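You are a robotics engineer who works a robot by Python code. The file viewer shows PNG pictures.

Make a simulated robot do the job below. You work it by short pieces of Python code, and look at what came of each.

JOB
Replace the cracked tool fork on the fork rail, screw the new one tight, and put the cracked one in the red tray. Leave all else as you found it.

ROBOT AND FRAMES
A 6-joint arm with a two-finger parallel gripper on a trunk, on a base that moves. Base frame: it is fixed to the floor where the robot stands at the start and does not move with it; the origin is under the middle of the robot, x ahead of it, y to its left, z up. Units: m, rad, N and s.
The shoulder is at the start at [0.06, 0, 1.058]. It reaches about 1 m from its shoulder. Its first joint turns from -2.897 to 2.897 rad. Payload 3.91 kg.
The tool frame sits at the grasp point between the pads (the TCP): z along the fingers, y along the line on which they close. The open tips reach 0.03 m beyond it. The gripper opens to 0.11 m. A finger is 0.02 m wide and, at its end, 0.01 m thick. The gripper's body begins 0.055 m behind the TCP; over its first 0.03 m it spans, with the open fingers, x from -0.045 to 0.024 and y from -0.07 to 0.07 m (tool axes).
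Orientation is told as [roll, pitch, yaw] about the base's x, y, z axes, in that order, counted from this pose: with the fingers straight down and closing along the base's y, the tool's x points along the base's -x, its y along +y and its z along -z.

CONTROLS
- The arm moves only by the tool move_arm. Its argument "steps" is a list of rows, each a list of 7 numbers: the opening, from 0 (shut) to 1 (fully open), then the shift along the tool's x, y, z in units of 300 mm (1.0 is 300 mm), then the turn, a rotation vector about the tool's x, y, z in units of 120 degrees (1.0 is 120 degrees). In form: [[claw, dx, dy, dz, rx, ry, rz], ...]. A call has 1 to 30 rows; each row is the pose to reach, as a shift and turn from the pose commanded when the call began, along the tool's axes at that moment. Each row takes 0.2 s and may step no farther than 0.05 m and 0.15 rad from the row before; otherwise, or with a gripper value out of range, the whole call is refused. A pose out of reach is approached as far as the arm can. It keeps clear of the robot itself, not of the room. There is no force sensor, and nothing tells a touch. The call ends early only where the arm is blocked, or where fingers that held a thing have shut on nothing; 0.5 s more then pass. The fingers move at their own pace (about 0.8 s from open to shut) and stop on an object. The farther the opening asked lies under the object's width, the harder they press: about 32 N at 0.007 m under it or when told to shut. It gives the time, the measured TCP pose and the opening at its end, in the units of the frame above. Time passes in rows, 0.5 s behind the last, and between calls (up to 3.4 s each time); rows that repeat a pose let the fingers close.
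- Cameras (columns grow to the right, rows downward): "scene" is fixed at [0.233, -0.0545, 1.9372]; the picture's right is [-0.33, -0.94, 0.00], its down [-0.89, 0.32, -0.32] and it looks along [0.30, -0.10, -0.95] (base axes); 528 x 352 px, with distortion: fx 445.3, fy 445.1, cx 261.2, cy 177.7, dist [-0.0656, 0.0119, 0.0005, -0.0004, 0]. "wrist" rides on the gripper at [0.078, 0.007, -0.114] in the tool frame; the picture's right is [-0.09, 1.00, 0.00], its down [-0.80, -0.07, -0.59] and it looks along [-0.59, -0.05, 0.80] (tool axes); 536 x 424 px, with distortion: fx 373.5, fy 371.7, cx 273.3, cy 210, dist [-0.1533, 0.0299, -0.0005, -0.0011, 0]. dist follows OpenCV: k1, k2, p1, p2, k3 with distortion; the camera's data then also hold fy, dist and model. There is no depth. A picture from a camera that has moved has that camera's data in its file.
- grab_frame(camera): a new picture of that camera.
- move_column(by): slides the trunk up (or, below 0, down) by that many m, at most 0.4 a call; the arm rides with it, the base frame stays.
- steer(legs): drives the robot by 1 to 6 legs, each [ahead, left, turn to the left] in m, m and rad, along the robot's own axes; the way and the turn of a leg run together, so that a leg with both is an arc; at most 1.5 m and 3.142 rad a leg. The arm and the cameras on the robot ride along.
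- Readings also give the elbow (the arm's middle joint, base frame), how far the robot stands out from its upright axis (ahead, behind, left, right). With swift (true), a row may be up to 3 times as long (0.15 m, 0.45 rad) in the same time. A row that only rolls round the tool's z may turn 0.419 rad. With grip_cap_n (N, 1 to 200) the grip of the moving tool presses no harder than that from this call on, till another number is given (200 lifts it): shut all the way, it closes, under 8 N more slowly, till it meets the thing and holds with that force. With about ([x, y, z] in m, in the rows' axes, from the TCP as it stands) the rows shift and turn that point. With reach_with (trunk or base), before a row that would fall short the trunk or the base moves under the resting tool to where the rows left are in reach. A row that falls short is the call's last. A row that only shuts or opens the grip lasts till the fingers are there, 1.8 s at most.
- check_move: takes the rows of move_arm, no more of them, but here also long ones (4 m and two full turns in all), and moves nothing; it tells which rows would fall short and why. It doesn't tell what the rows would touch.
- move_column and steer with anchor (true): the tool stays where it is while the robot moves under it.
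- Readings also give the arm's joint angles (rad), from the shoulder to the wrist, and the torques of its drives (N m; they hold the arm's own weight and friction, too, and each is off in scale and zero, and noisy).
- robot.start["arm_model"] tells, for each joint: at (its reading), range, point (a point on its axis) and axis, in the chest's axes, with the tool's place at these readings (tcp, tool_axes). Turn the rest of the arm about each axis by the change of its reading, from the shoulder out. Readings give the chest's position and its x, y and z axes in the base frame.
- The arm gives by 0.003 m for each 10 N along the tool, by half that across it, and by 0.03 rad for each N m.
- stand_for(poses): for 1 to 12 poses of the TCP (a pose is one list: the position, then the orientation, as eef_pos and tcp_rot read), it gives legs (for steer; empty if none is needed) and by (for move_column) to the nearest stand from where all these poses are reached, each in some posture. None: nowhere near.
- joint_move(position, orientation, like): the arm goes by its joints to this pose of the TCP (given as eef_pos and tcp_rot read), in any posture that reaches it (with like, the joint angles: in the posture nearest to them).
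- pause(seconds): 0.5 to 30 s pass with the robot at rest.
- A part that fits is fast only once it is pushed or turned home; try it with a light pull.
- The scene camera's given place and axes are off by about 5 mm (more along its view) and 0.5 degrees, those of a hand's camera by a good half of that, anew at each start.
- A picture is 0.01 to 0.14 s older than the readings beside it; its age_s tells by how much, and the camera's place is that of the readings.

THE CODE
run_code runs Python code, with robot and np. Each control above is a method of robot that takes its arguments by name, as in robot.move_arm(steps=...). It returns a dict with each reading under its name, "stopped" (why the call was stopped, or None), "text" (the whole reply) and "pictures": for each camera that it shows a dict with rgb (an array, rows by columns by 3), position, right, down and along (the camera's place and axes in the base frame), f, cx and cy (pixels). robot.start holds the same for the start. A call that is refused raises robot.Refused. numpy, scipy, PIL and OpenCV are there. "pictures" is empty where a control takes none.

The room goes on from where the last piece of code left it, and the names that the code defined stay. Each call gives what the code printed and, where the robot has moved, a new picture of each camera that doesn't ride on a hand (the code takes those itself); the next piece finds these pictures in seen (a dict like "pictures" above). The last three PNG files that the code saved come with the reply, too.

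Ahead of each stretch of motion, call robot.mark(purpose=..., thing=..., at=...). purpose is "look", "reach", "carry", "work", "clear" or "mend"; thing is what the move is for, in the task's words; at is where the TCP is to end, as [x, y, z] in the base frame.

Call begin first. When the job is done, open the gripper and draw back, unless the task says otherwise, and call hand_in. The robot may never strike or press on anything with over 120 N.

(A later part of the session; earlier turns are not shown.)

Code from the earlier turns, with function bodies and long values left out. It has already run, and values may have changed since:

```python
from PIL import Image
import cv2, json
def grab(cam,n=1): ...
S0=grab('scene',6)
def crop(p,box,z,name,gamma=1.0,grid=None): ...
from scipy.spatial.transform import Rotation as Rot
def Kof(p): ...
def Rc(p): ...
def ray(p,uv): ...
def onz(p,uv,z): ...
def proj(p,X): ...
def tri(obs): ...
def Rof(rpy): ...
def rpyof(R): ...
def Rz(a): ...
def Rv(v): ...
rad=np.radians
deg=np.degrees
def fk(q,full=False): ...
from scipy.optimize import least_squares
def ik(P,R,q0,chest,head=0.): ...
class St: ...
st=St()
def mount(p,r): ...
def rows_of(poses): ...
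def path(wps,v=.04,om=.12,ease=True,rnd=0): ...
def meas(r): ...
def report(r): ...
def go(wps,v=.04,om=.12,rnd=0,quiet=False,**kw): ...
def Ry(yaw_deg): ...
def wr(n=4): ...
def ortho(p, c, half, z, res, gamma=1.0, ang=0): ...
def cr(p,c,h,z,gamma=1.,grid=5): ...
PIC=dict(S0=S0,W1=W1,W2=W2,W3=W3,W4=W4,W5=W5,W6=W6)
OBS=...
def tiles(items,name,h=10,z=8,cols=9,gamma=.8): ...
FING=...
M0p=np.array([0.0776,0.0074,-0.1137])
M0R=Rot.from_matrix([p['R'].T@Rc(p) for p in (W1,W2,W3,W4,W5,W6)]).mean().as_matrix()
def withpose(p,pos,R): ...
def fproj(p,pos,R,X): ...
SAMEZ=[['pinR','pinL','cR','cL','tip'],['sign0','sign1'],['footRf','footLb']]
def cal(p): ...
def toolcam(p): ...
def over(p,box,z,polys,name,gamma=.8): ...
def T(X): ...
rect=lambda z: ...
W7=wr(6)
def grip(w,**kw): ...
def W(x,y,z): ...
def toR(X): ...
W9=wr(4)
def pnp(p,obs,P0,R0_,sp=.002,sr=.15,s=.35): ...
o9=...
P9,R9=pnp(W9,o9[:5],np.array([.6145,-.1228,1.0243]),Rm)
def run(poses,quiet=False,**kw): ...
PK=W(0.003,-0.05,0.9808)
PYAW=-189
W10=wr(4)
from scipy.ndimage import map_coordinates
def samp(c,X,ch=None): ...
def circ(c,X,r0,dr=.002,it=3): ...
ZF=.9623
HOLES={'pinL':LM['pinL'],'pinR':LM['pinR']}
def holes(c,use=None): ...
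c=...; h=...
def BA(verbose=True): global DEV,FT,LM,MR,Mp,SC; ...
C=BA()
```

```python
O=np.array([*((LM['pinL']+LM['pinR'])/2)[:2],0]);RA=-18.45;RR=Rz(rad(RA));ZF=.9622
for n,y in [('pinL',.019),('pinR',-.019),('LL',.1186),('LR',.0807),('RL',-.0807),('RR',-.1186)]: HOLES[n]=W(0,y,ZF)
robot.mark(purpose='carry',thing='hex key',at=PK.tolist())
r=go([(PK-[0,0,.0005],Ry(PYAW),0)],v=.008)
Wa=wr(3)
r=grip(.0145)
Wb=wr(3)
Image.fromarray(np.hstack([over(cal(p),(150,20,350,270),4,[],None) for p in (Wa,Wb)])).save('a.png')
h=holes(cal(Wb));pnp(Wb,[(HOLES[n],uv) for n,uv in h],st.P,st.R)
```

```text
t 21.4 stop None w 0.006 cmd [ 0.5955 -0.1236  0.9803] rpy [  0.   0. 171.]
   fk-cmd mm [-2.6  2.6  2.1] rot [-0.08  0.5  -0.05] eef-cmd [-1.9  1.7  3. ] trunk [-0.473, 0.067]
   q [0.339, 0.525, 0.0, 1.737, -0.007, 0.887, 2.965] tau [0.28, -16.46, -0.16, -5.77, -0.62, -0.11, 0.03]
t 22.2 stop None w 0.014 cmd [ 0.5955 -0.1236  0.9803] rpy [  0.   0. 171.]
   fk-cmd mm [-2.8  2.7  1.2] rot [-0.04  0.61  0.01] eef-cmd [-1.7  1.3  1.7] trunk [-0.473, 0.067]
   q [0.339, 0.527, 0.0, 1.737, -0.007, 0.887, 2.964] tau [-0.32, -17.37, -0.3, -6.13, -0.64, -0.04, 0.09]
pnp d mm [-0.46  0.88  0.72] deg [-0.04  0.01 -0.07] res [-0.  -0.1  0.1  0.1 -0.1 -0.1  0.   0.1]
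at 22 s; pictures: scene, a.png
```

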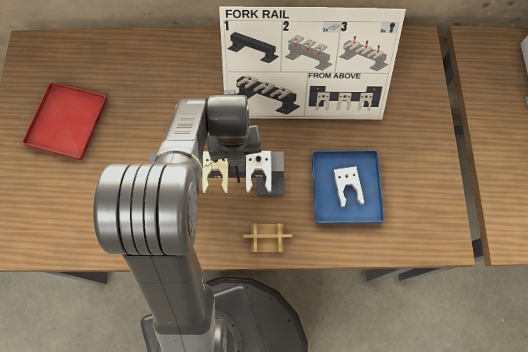

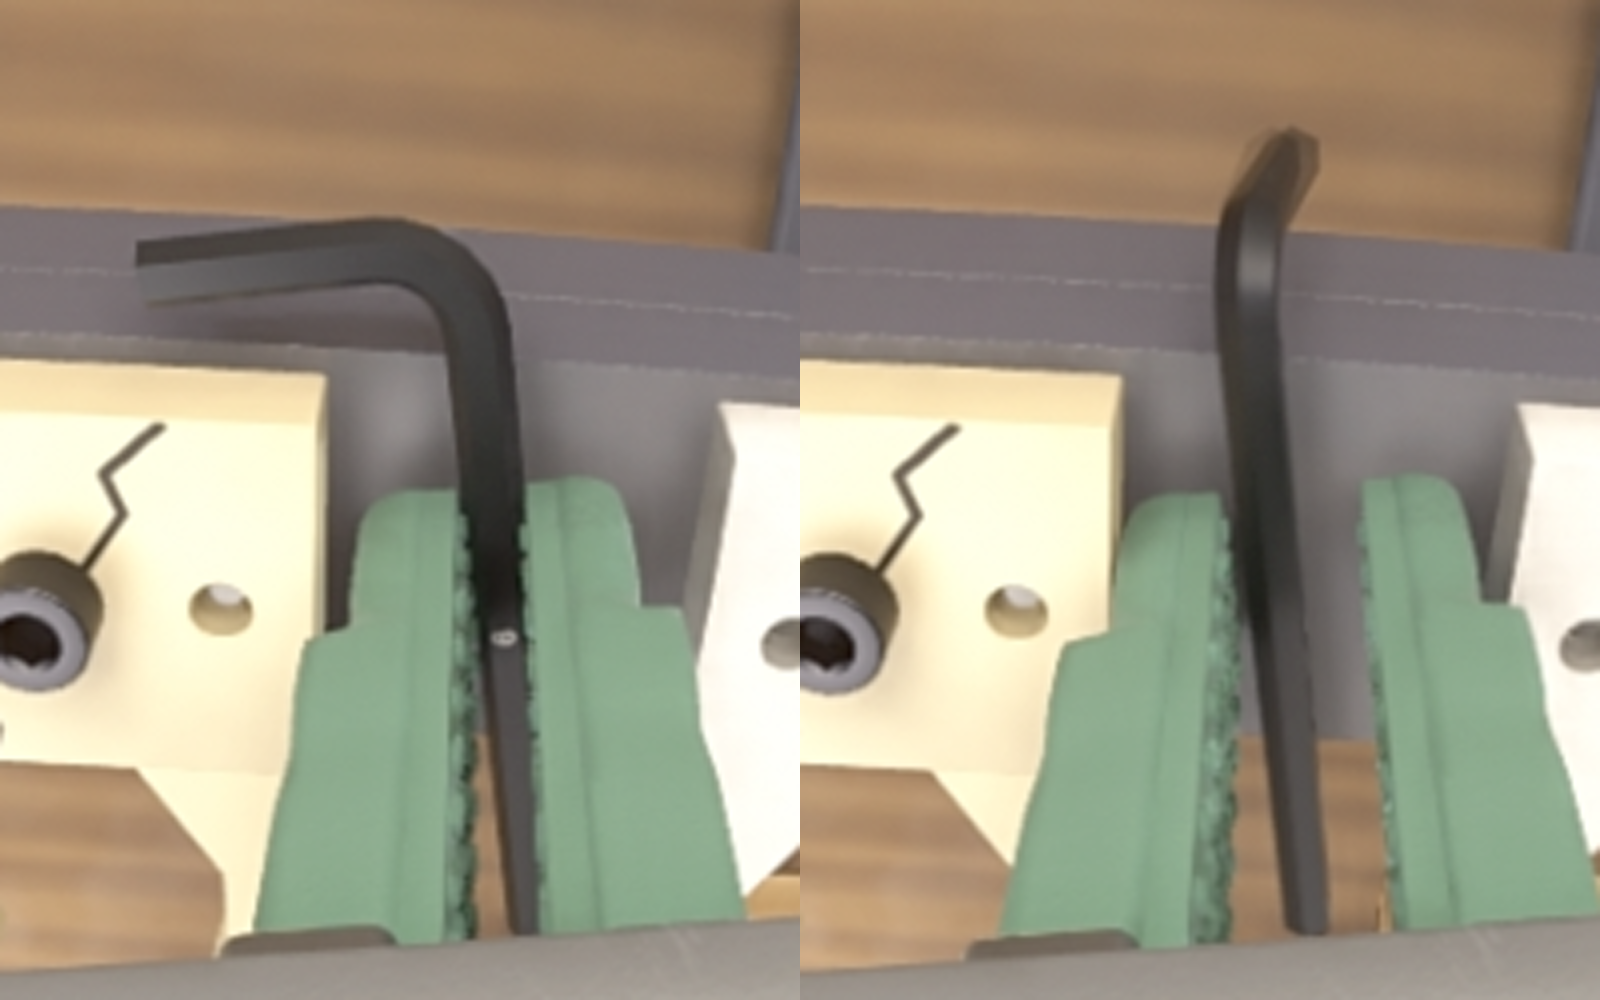

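```python
Wa=wr(1);Wb=wr(1)
Image.fromarray(np.hstack([over(cal(p),(150,20,350,270),4,[],None) for p in (Wa,Wb)])).save('a.png')
h=holes(cal(Wb));pnp(Wb,[(HOLES[n],uv) for n,uv in h],st.P,st.R)
for P,R,q in st.log[-6:]: print(deg(Rot.from_matrix(Rof(q['tcp_rot'])@R.T).as_rotvec()).round(2))
print(deg(Rot.from_matrix(Rc(Wb)@M0R.T@st.R.T).as_rotvec()))
```

```text
pnp d mm [-0.44  0.89  0.76] deg [-0.03  0.01 -0.06] res [-0.  -0.1  0.1  0.1 -0.1 -0.1  0.   0.1]
[-0.07  0.11 -0.14]
[ 0.06 -0.05 -0.19]
[ 0.64 -0.51  3.05]
[-0.21  0.5  -0.14]
[-0.21  0.5  -0.14]
[-0.19  0.61 -0.14]
[-0.1057  0.6572 -0.0465]
at 26 s; pictures: a.png
```

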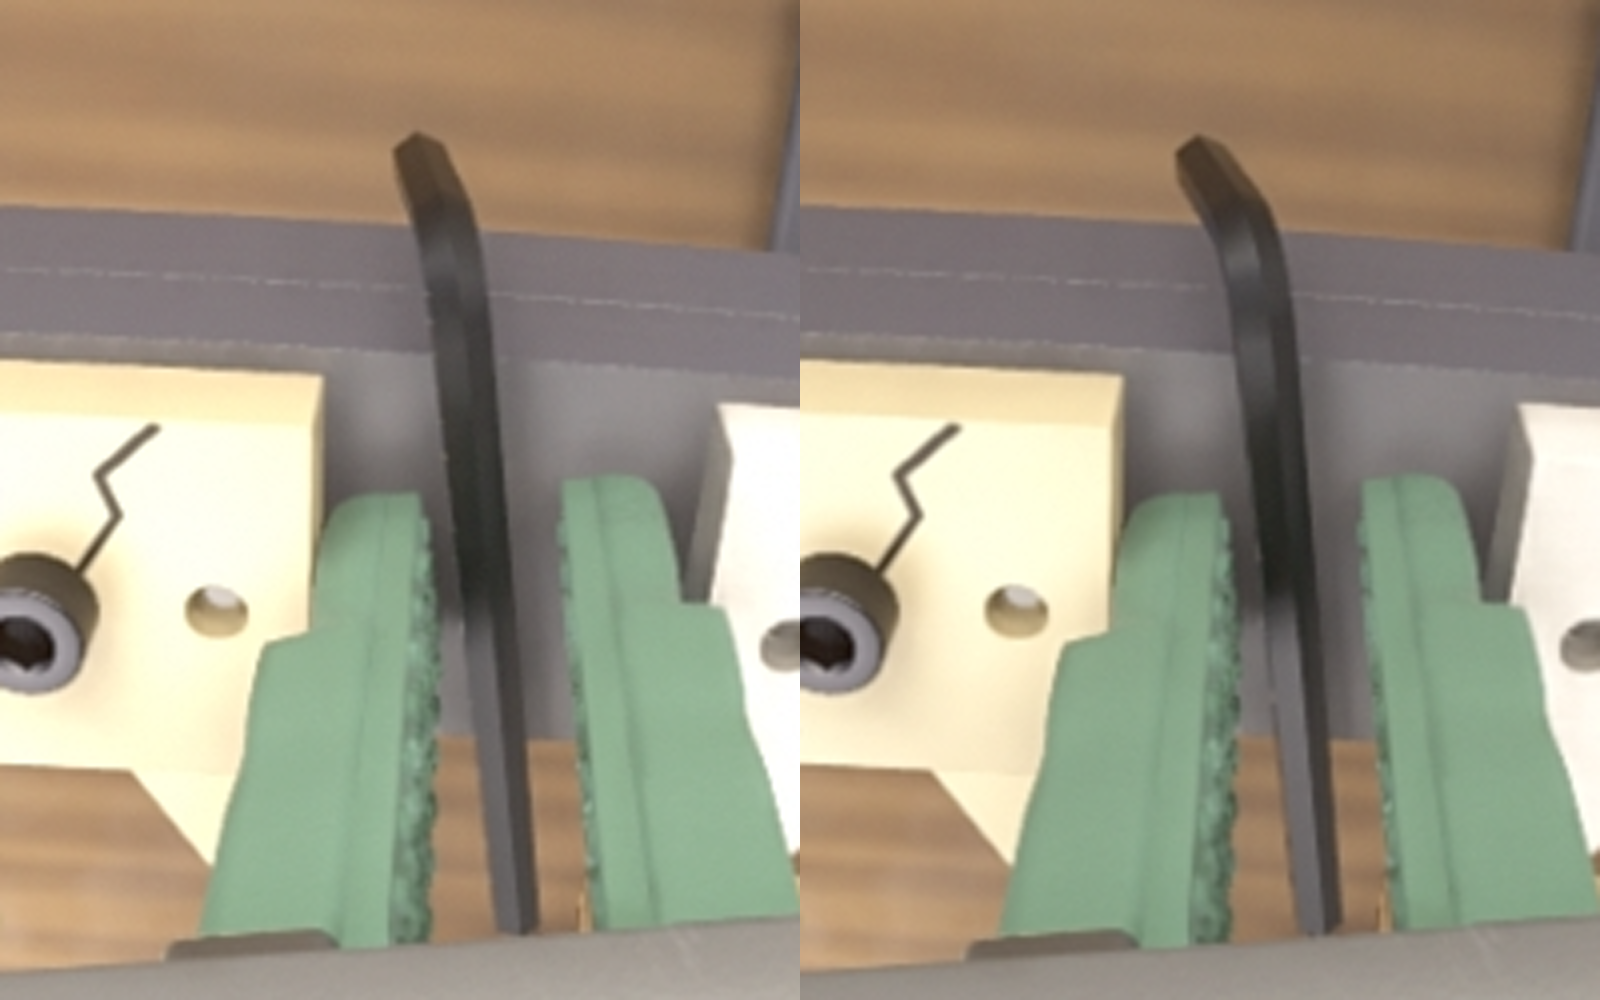

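```python
st.R=Rv(rad([-.12,.45,-.05]))@st.R;st.P=st.P+[-.0004,.0007,.0008]
R=Ry(PYAW);PK2=PK+R@[-.011,-.0015,0];PK2[2]=.9805
robot.mark(purpose='reach',thing='hex key',at=PK2.tolist())
ps=path([(PK2,R,.0145)],v=.008)+[(PK2,R,0)]
r=run(ps,grip_cap_n=200)
Wb=wr(4)
over(cal(Wb),(150,0,400,270),4,[],'a.png',.6)
h=holes(cal(Wb));pnp(Wb,[(HOLES[n],uv) for n,uv in h],st.P,st.R)
```

```text
t 27.2 stop None w 0.0045 cmd [ 0.5848 -0.1204  0.9805] rpy [  0.   0. 171.]
   fk-cmd mm [-1.3  1.2  1.2] rot [ 0.26 -0.11  0.03] eef-cmd [-0.3 -0.3  0.2] trunk [-0.473, 0.067]
   q [0.347, 0.508, 0.0, 1.766, 0.005, 0.867, 2.948] tau [-0.13, -16.79, -0.4, -6.15, -0.62, -0.07, 0.06]
pnp d mm [ 0.59 -0.37  0.23] deg [ 0.1  -0.04  0.09] res [-0.2  0.   0.2  0.1  0.1 -0.1 -0.1 -0.1]
at 27 s; pictures: scene, a.png
```

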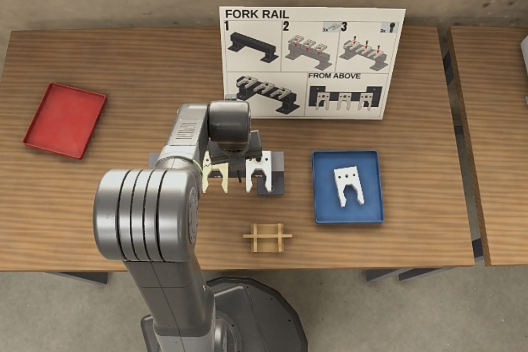

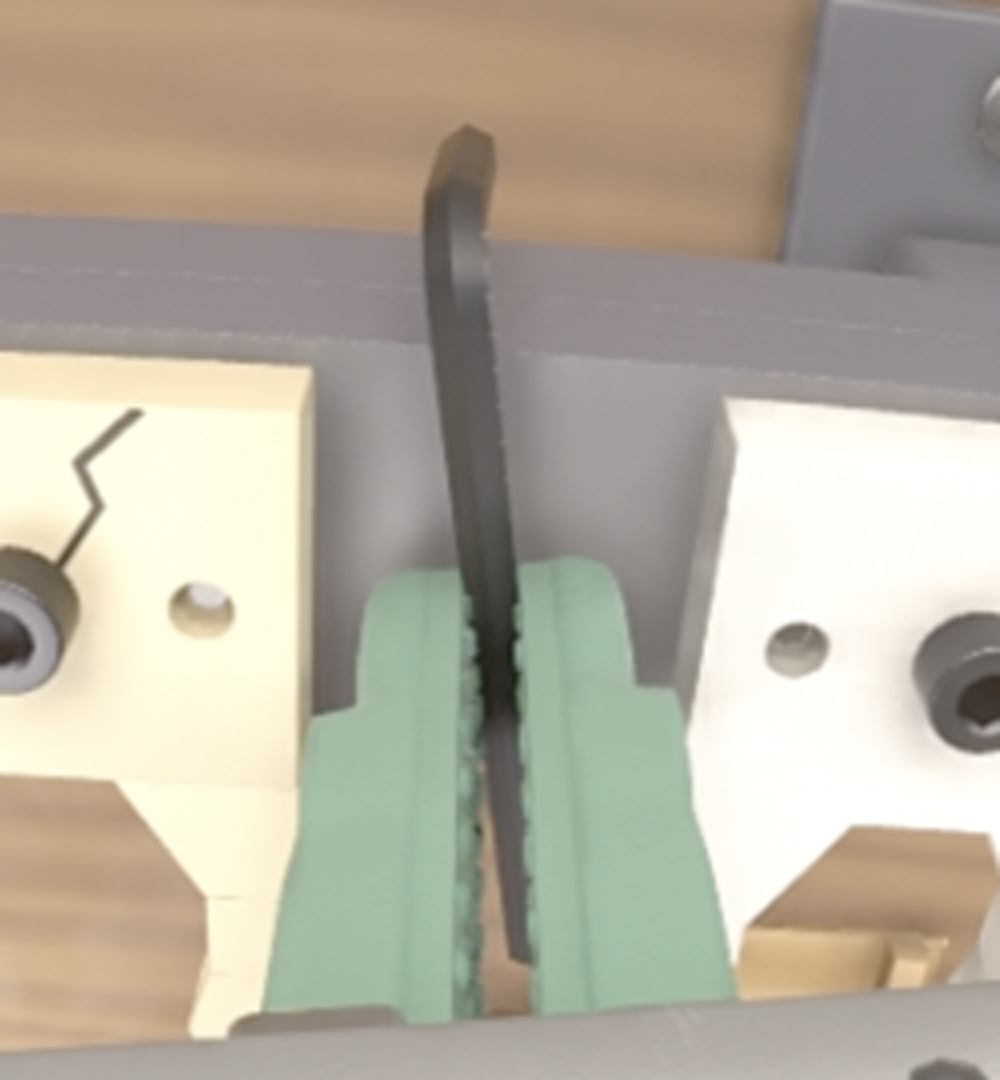

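```python
def keyrings(L,S,rb):
    # key frame: origin at the axes' crossing, long leg to -x, short leg to +z
    cs=[];
    for x in np.linspace(-L,-rb,40): cs.append(([x,0,0],[0,0,-1]))
    for a in np.linspace(0,np.pi/2,10)[1:-1]: cs.append(([-rb+rb*np.sin(a),0,rb-rb*np.cos(a)],[np.sin(a),0,-np.cos(a)]))
    for z in np.linspace(rb,S,14): cs.append(([0,0,z],[1,0,0]))
    th=np.arange(6)*np.pi/3;rc=.003/np.cos(np.pi/6)
    return np.array([np.array(c)+rc*(np.cos(th)[:,None]*np.array(n)+np.sin(th)[:,None]*np.array([0,1,0])) for c,n in cs])
def keypts(x):
    G=keyrings(*x[6:9]);E=[G.reshape(-1,3)]
    for g in (G[0],G[-1]):
        for t in (.25,.5,.75): E.append(g*(1-t)+np.roll(g,1,0)*t)
    R=Rot.from_euler('xyz',x[3:6]).as_matrix()
    return G@R.T+x[:3],np.vstack(E)@R.T+x[:3]
def fitkey(p,x0,sig,vmax=135,name='a.png',box=(200,10,330,150),z=8,cam=None):
    c=cam or toolcam(p);cR=Rc(c);g=cv2.GaussianBlur(p['rgb'][...,0].astype(np.float32),(0,0),.5);x=np.array(x0,float);x0=x.copy();sig=np.array(sig)
    for rng in (6,4,3,2,1.5,1.5):
        G,E=keypts(x);U=fproj(c,c['position'],cR,G.reshape(-1,3)).reshape(-1,6,2);s=6
        m=np.zeros((424*s,536*s),np.uint8)
        for a,b in zip(U,U[1:]): cv2.fillConvexPoly(m,cv2.convexHull(np.round(np.vstack([a,b])*s).astype(np.int32)),1)
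        mb=cv2.GaussianBlur(m.astype(np.float32),(0,0),2.5);u=fproj(c,c['position'],cR,E)
        at=lambda im,q:map_coordinates(im,[q[...,1],q[...,0]],order=1)
        val=at(mb,u*s);n=-np.stack([at(mb,u*s+[1,0])-at(mb,u*s-[1,0]),at(mb,u*s+[0,1])-at(mb,u*s-[0,1])],1)
        ok=(val<.68)&(val>.42)&(u[:,1]<vmax)&(u[:,1]>3);n=n[ok]/np.linalg.norm(n[ok],axis=1)[:,None];u=u[ok]
        t=np.linspace(-rng,rng,41);I=at(g,u[:,None]+n[:,None]*t[None,:,None]);D=np.gradient(I,t,axis=1);mx=D.max(1)
        D=np.clip(D-.6*mx[:,None],0,None);te=(D*t).sum(1)/(D.sum(1)+1e-9);tg=u+n*te[:,None];w=(mx>6)*1.
        o=least_squares(lambda y:np.r_[w*((fproj(c,c['position'],cR,keypts(y)[1][ok])-tg)*n).sum(1)/.4,(y-x0)/sig],x,loss='soft_l1',x_scale=sig);x=o.x
    sd=np.sqrt(np.diag(np.linalg.inv(o.jac.T@o.jac)))
    R=Rot.from_euler('xyz',x[3:6]).as_matrix();tip=x[:3]+R@[0,0,x[7]]
    print('key pos',(x[:3]*1e3).round(2),'rot',deg(x[3:6]).round(2),'dims',(x[6:]*1e3).round(2),'tip',(tip*1e3).round(2),'rms',np.sqrt(np.mean(o.fun[:-9]**2)).round(2)*.4,'sd',(sd*1e3).round(1))
    G,E=keypts(x);a=over(c,box,z,[],None,.6)
    for q in fproj(c,c['position'],cR,E[ok]): cv2.circle(a,tuple(int(round(v)) for v in (q-box[:2]+.5)*z-.5),1,(255,0,0),-1)
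    if name: Image.fromarray(a).save(name)
    return x,tip,R
c7=C['W7'];R7=Rv(DEV['W7'][3:])@W7['R'];P7=W7['P']+DEV['W7'][:3]
x7,_,_=fitkey(W7,[*(R7.T@(np.array([.9075,-.0898,.8525])-P7)),rad(90),0,0,.0915,.0325,.01],[.002,.002,.0002,.003,.003,.02,.003,.003,.003],vmax=240,box=(180,50,330,240),z=5,name='b.png')
xk,tip,Rk=fitkey(Wb,[.049,0,.027,rad(-5),0,0,*x7[6:]],[.003,.001,.0004,.2,.005,.02,1e-5,1e-5,1e-5])
```

```text
key pos [36.41 -0.25 49.08] rot [90.01  0.02  0.1 ] dims [90.6  32.34  9.77] tip [ 36.47 -32.59  49.07] rms 0.15600000000000003 sd [0.1 0.1 0.2 3.  3.  1.  0.3 0.1 0.2]
key pos [46.31 -0.5  28.72] rot [-2.86  0.21 -0.15] dims [90.6  32.34  9.77] tip [46.43  1.11 61.02] rms 0.26 sd [0.3 0.1 1.1 3.2 6.1 3.3 0.  0.  0. ]
at 27 s; pictures: b.png, a.png
```

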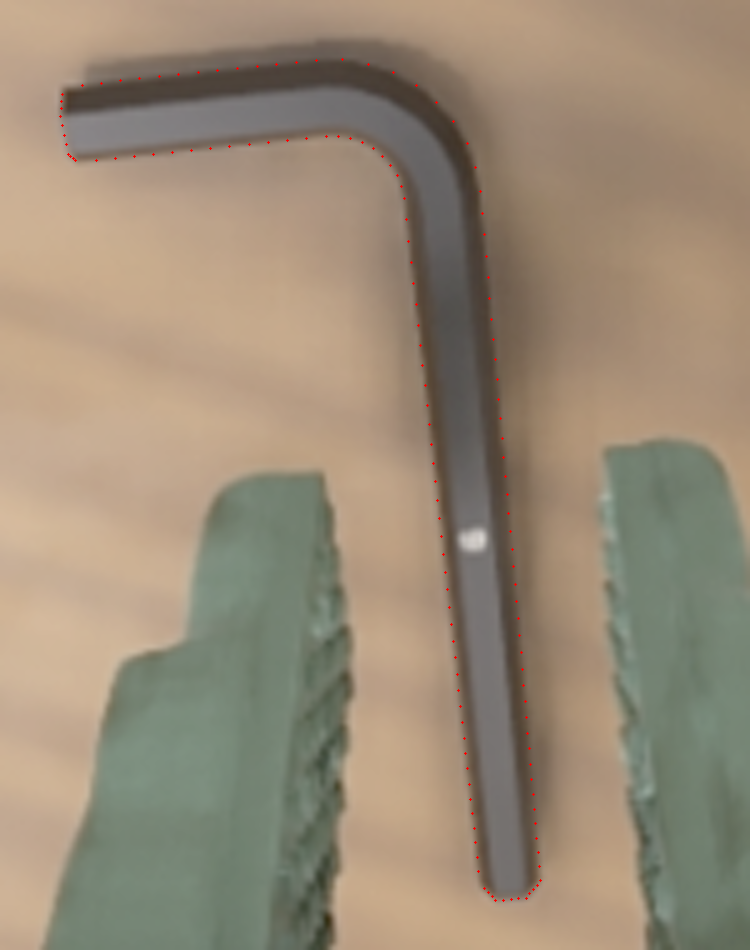

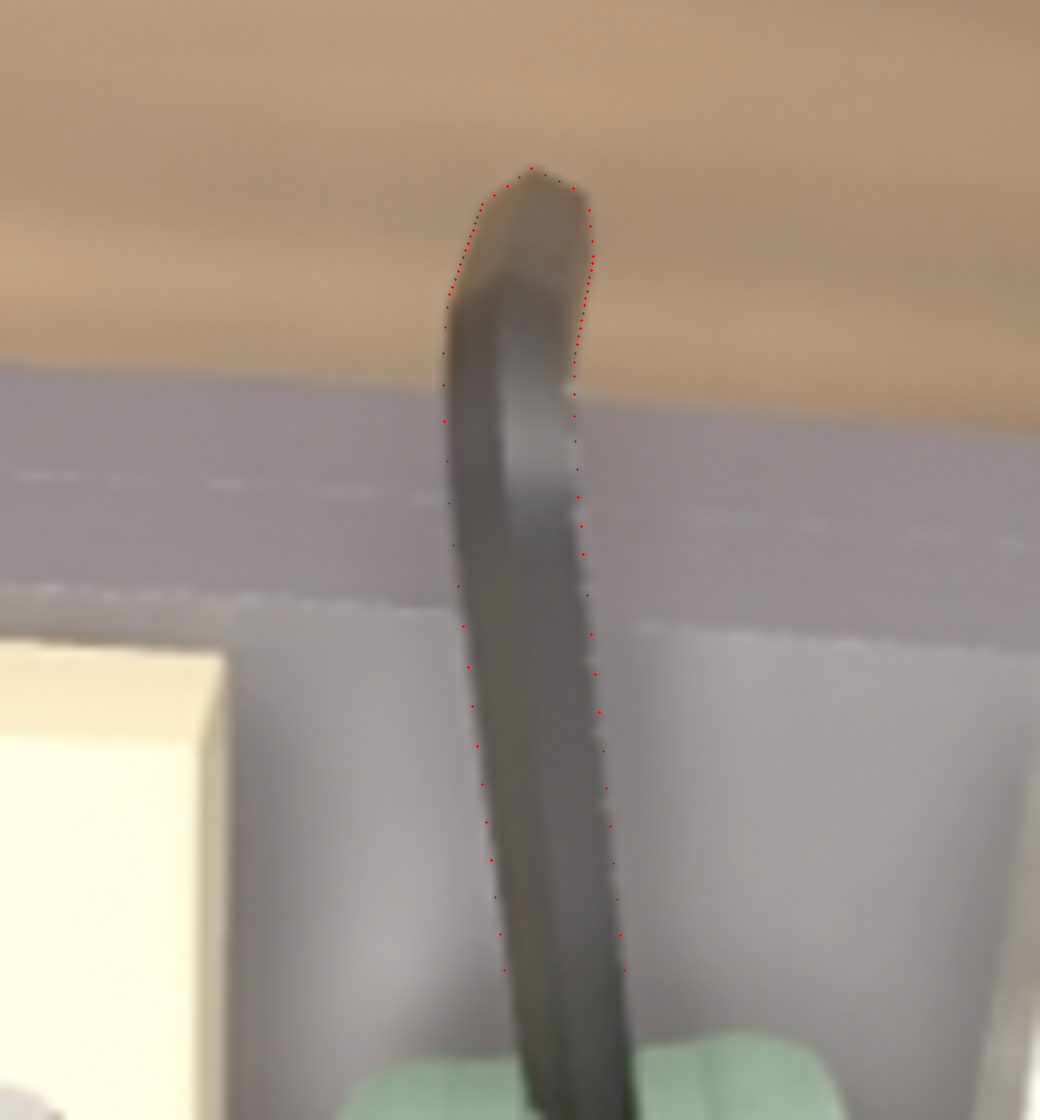

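```python
DIM=x7[6:].copy()
xk,tip,Rk=fitkey(Wb,[.0467,0,.027,rad(-3),0,0,*DIM],[.003,.001,.00003,.2,.001,.02,1e-5,1e-5,1e-5],name=None)
ZS=ZF+.0078
def keypose(tipw,yaw):
    R=Ry(yaw)@Rk.T;return np.array(tipw)-R@tip,R
P,R=keypose(O+[0,0,ZS+.003],-138.5)
robot.mark(purpose='carry',thing='hex key',at=P.tolist())
r=go([(st.P+[0,0,.06],st.R,0),(P+[0,0,.012],R,0),(P,R,0)],v=.02,om=.13,rnd=.6)
Wc=wr(6);c=cal(Wc)
h=holes(c);print(h);Pa,Ra=pnp(Wc,[(HOLES[n],uv) for n,uv in h],st.P,st.R)
ca=withpose(Wc,Pa+Ra@Mp,Ra@MR)
ring=lambda X,r:np.array(X)+r*np.array([[np.cos(t),np.sin(t),0] for t in np.linspace(0,2*np.pi,40)])
over(ca,(150,0,400,160),6,[ring(O+[0,0,ZS],.0065),ring(O+[0,0,ZF],.0065)],'a.png',.6)
x2,t2,R2=fitkey(Wc,xk,[.0005,.001,.00003,.02,.001,.02,1e-5,1e-5,1e-5],name='b.png')
print('tip err mm',(Pa+Ra@tip-O-[0,0,ZS])*1e3)
```

```text
key pos [46.72 -0.4  27.  ] rot [-2.7   0.01 -0.08] dims [90.6  32.34  9.77] tip [46.73  1.12 59.31] rms 0.31600000000000006 sd [0.1 0.1 0.  2.8 1.  3.4 0.  0.  0. ]
t 30.0 stop None w 0.0045 cmd [ 0.5746 -0.1077  1.0323] rpy [  -2.7   -0.  -138.6]
   fk-cmd mm [-1.7  1.4  0.1] rot [-0.01 -0.15  0.02] eef-cmd [-1.7  0.   0.6] trunk [-0.473, 0.067]
   q [0.335, 0.405, 0.0, 1.728, 0.026, 1.047, 2.07] tau [-0.48, -15.37, -0.2, -7.06, -0.71, -0.06, 0.1]
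[('pinR', (np.float64(290.25), np.float64(66.89))), ('RL', (np.float64(351.18), np.float64(157.63))), ('RR', (np.float64(380.37), np.float64(202.67)))]
pnp d mm [ 0.27  0.09 -0.44] deg [ 0.   -0.    0.01] res [-0.  0.  0. -0. -0.  0.]
key pos [47.78 -0.46 27.01] rot [-9.16  0.02 -0.34] dims [90.6  32.34  9.77] tip [47.82  4.69 58.94] rms 0.668 sd [0.1 0.1 0.  4.8 1.  5.4 0.  0.  0. ]
tip err mm [0.2667 0.0952 2.5612]
at 30 s; pictures: scene, a.png, b.png
```

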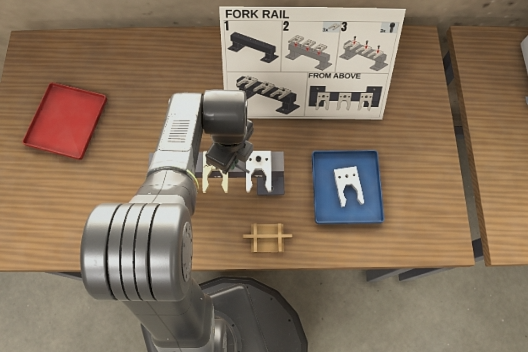

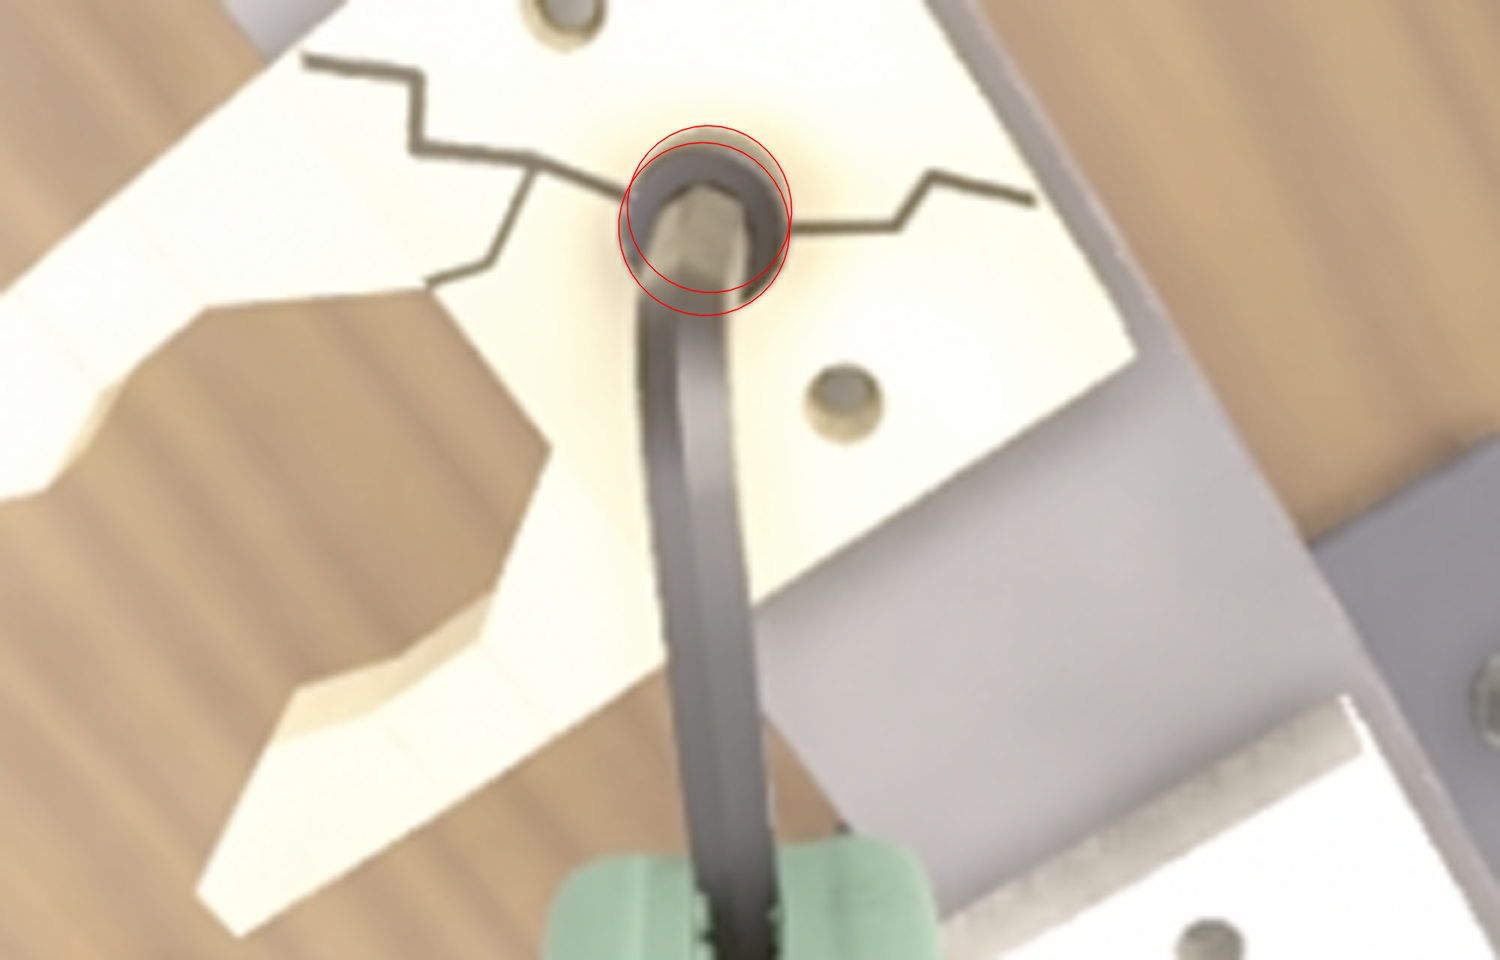

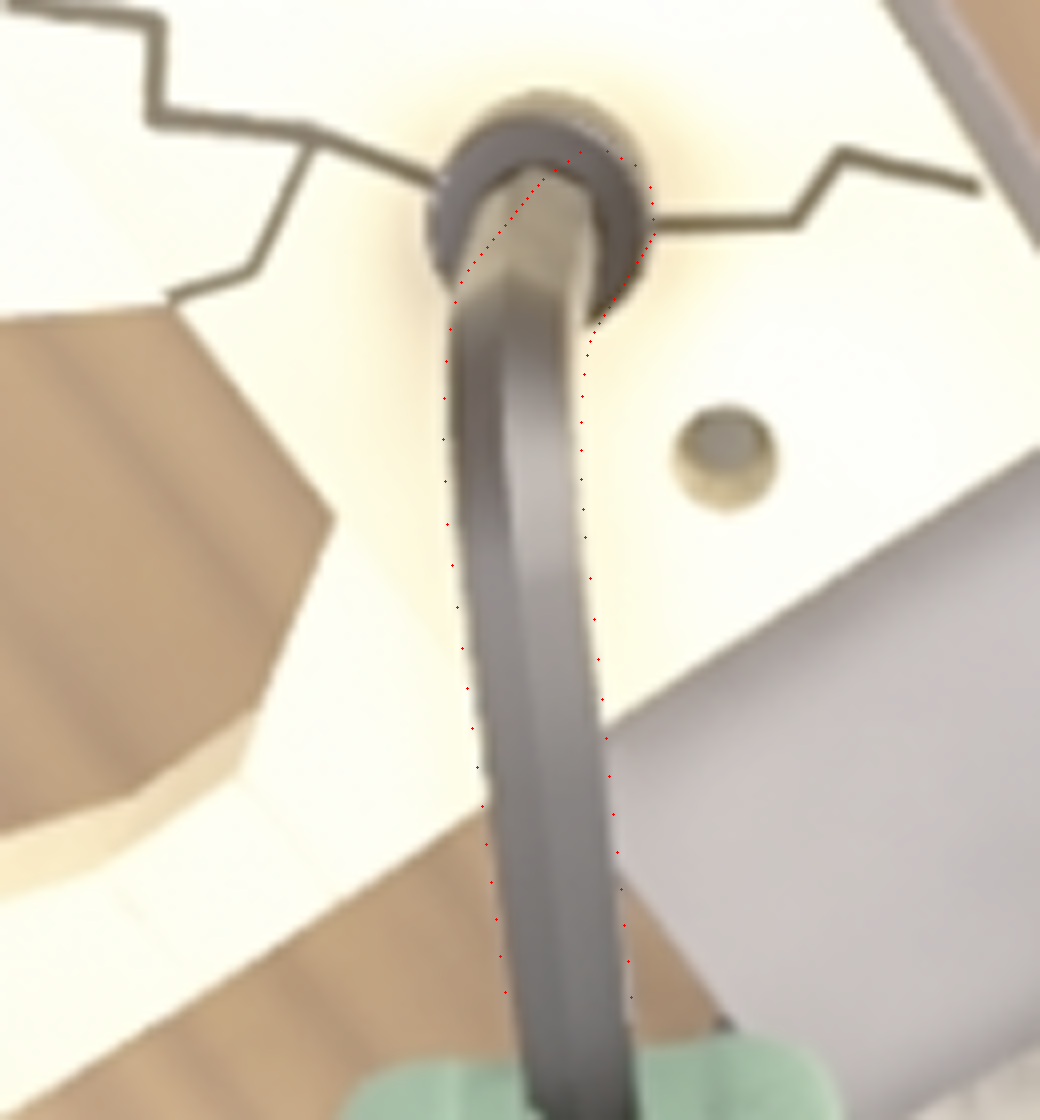

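```python
def fix(n=4,use=None):
    p=wr(n);h=holes(cal(p),use)
    Pa,Ra=pnp(p,[(HOLES[k],uv) for k,uv in h],st.P,st.R) if len(h)>=2 else (st.P,st.R)
    return p,withpose(p,Pa+Ra@Mp,Ra@MR),Pa,Ra
P=st.P+[-.00015,-.00005,-.0066]
robot.mark(purpose='work',thing='screw of the cracked fork',at=P.tolist())
r=go([(P,st.R,0)],v=.002)
Wd,ca,Pa,Ra=fix()
print('tip err mm',(Pa+Ra@tip-O-[0,0,ZS])*1e3)
Image.fromarray(np.hstack([over(toolcam(p),(220,0,320,260),5,[],None,.6) for p in (Wc,Wd)])).save('a.png')
```

```text
t 31.3 stop None w 0.0045 cmd [ 0.5745 -0.1078  1.0257] rpy [  -2.7   -0.  -138.6]
   fk-cmd mm [-2.5  2.  -0.1] rot [-0.17 -0.09 -0.2 ] eef-cmd [-2.   0.8  0.5] trunk [-0.473, 0.067]
   q [0.333, 0.414, 0.0, 1.74, 0.023, 1.026, 2.077] tau [-1.32, -14.02, -0.31, -5.84, -0.07, -0.02, -0.03]
pnp d mm [-0.01  0.34  0.19] deg [-0.02  0.01 -0.1 ] res [ 0.1 -0.1 -0.1 -0.1 -0.1  0.2]
tip err mm [-0.1162  0.2091 -3.4332]
at 31 s; pictures: scene, a.png
```

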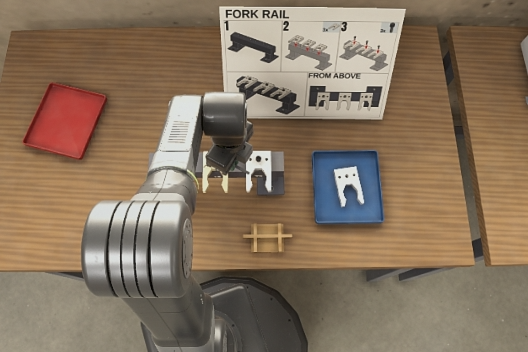

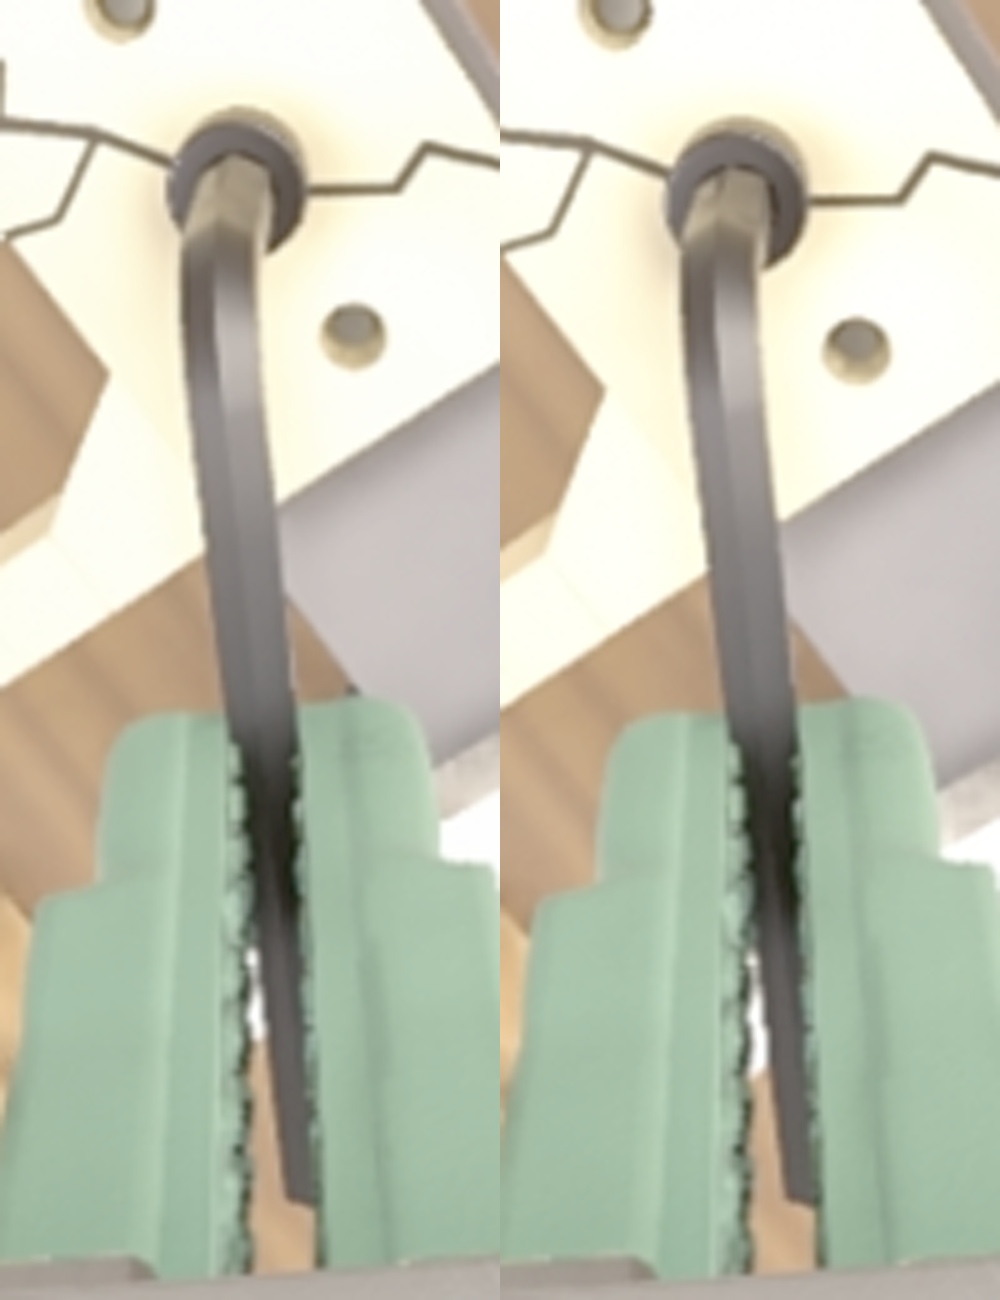

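```python
def arc(ang,step=4,dz=0,w=None,P=None,R=None,c=None):
    P=st.P if P is None else P;R=st.R if R is None else R;c=O if c is None else c
    n=int(np.ceil(abs(ang)/step));out=[]
    for f in np.arange(1,n+1)/n:
        Q=Rz(rad(ang*f));out.append((c+Q@(P-c)+[0,0,dz*f],Q@R,st.w if w is None else w))
    return out
P1=st.P+[0,0,-.0012];AX=P1+st.R@tip;AX[2]=0
ps=[(P1,st.R,0)]+arc(18,2.5,P=P1,c=AX)
robot.mark(purpose='work',thing='screw of the cracked fork',at=ps[-1][0].tolist())
r=run(ps)
We,ca,Pa,Ra=fix()
print('tip err mm',(Pa+Ra@tip-O-[0,0,ZS])*1e3)
Image.fromarray(np.hstack([over(toolcam(p),(220,0,320,260),5,[],None,.6) for p in (Wd,We)])).save('a.png')
```

```text
t 33.5 stop None w 0.0045 cmd [ 0.5861 -0.1167  1.0245] rpy [  -2.7   -0.  -120.6]
   fk-cmd mm [-2.5  0.9  1.2] rot [ 0.33 -0.15  0.01] eef-cmd [-2.3 -0.8  1.1] trunk [-0.473, 0.067]
   q [0.344, 0.445, 0.0, 1.695, 0.016, 1.047, 1.752] tau [-0.45, -13.28, -0.29, -5.89, -0.63, -0.13, 0.1]
tip err mm [-0.15 -0.05 -4.8 ]
at 34 s; pictures: scene, a.png
```

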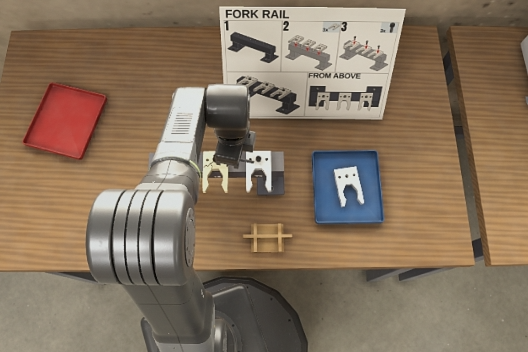

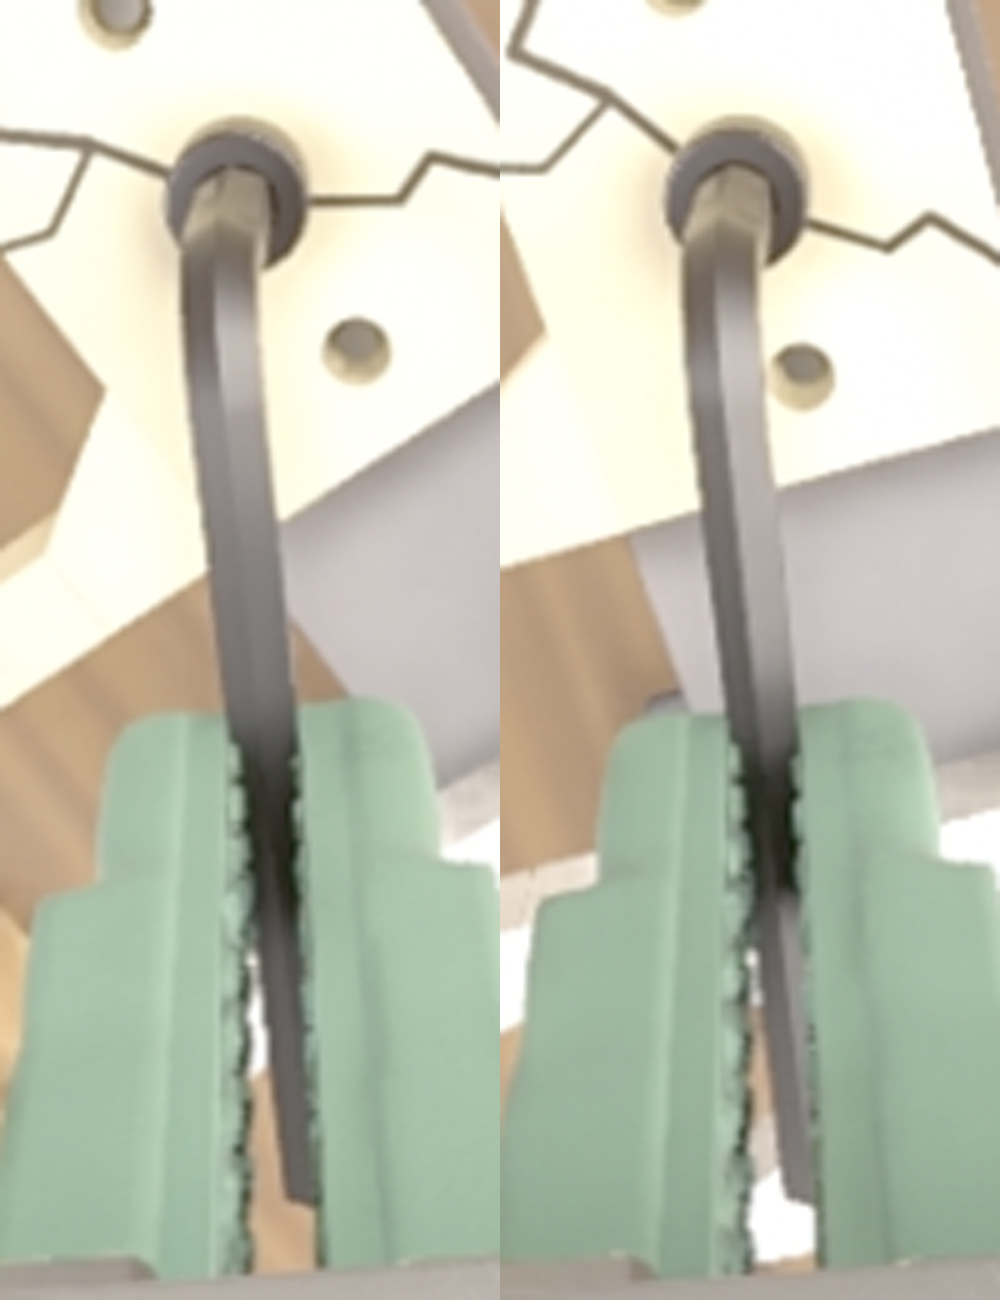

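```python
ps=arc(102,7,dz=.00125*102/360+.0004,c=AX)
robot.mark(purpose='work',thing='screw of the cracked fork',at=ps[-1][0].tolist())
r=run(ps)
Wf,ca,Pa,Ra=fix()
print('tip err mm',(Pa+Ra@tip-O-[0,0,ZS])*1e3)
Image.fromarray(np.hstack([over(toolcam(p),(200,0,340,260),5,[],None,.6) for p in (We,Wf)])).save('a.png')
if abs(r['joint torques'][6])<.6 and r['width']<.0055:
    ps=arc(150,8,dz=.00125*150/360,c=AX)
    robot.mark(purpose='work',thing='screw of the cracked fork',at=ps[-1][0].tolist())
    r=run(ps)
    Wg,ca,Pa,Ra=fix()
    print('tip err mm',(Pa+Ra@tip-O-[0,0,ZS])*1e3)
    Image.fromarray(np.hstack([over(toolcam(p),(215,0,320,260),5,[],None,.6) for p in (We,Wf,Wg)])).save('a.png')
```

```text
t 36.9 stop None w 0.0045 cmd [ 0.6532 -0.0889  1.0253] rpy [ -2.7  -0.  -18.6]
   fk-cmd mm [-1.3  1.9  1.5] rot [-0.18 -0.1   0.21] eef-cmd [ 0.6 -0.7  1.1] trunk [-0.473, 0.067]
   q [0.206, 0.52, 0.0, 1.59, -0.059, 1.035, 0.145] tau [-1.56, -16.5, -0.27, -5.89, -0.22, 0.52, 0.14]
pnp d mm [0.16 0.46 0.59] deg [-0.13  0.05  0.25] res [ 0.3 -0.1 -0.  -0.1 -0.1 -0.1 -0.1 -0.   0.   0.2 -0.1  0.1]
tip err mm [-0.0961  0.0702 -3.4524]
t 41.1 stop None w 0.0045 cmd [ 0.5762 -0.0417  1.0258] rpy [ -2.7  -0.  131.4]
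   fk-cmd mm [-2.5  1.4  0.4] rot [-0.08 -0.32  0.08] eef-cmd [-1.8  0.6 -0.7] trunk [-0.473, 0.067]
   q [0.173, 0.337, 0.0, 1.843, 0.044, 0.927, -2.494] tau [0.11, -12.35, -0.15, -6.02, -0.94, 0.25, 0.16]
pnp d mm [-0.29 -0.02  0.09] deg [ 0.01 -0.    0.07] res [-0.1 -0.1  0.   0.1  0.1 -0. ]
tip err mm [-0.3927 -0.0165 -3.4436]
at 41 s; pictures: scene, a.png
```

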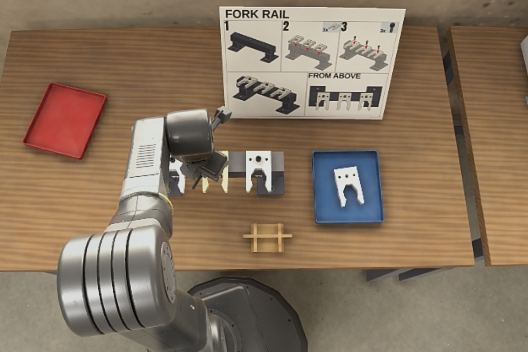

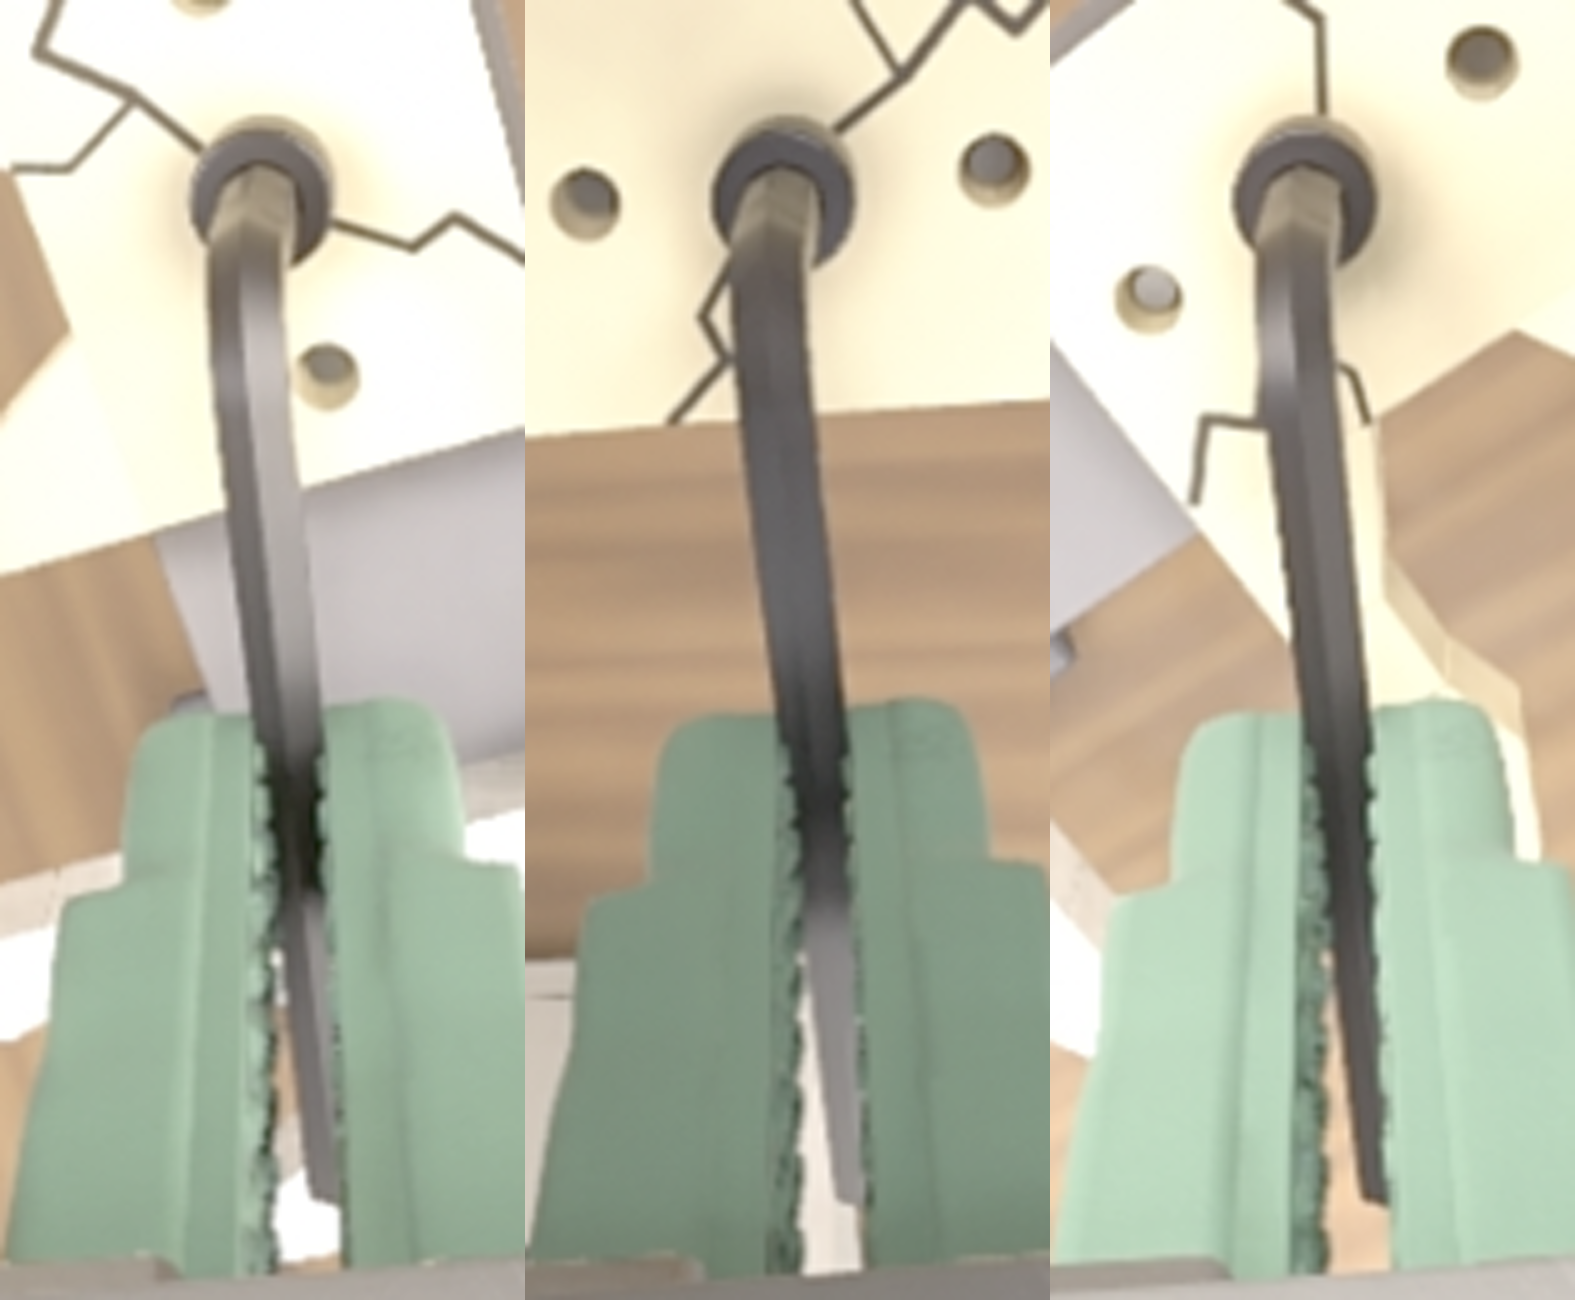

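```python
PP=W(-0.009,0.051,0.9807);PPY=159
robot.mark(purpose='carry',thing='hex key',at=PP.tolist())
ps=path([(st.P+[0,0,.007],st.R,0)],v=.004,ease=False)
sv=(st.P,st.R);st.P=ps[-1][0]
ps+=path([(st.P+[0,0,.004],st.R,0),(PP+[0,0,.053],Ry(PPY)@Rk.T,0)],v=.02,om=.13);st.P,st.R=sv
r=run(ps)
Wh,ca,Pa,Ra=fix(8)
over(ca,(0,0,536,270),3,[ring(O+[0,0,ZS],.0065),ring(O+[0,0,ZF],.0065)],'a.png',.7)
Image.fromarray(ortho(ca,O,.012,ZS,.00003,.5,0)).save('b.png')
```

```text
t 42.9 stop None w 0.0045 cmd [ 0.6161 -0.0244  1.0337] rpy [ -2.7  -0.  158.9]
   fk-cmd mm [-1.1  2.   0.4] rot [ 0.06 -0.1  -0.19] eef-cmd [-0.2  1.7  2.1] trunk [-0.473, 0.067]
   q [0.117, 0.4, 0.0, 1.724, 0.054, 1.005, -2.916] tau [0.38, -14.64, -0.15, -7.31, -0.69, -0.04, 0.01]
pnp d mm [ 0.98  0.36 -0.1 ] deg [-0.01 -0.   -0.08] res [-0.1 -0.1  0.1  0.2 -0.1 -0.1  0.1 -0.  -0.  -0. ]
at 43 s; pictures: scene, a.png, b.png
```

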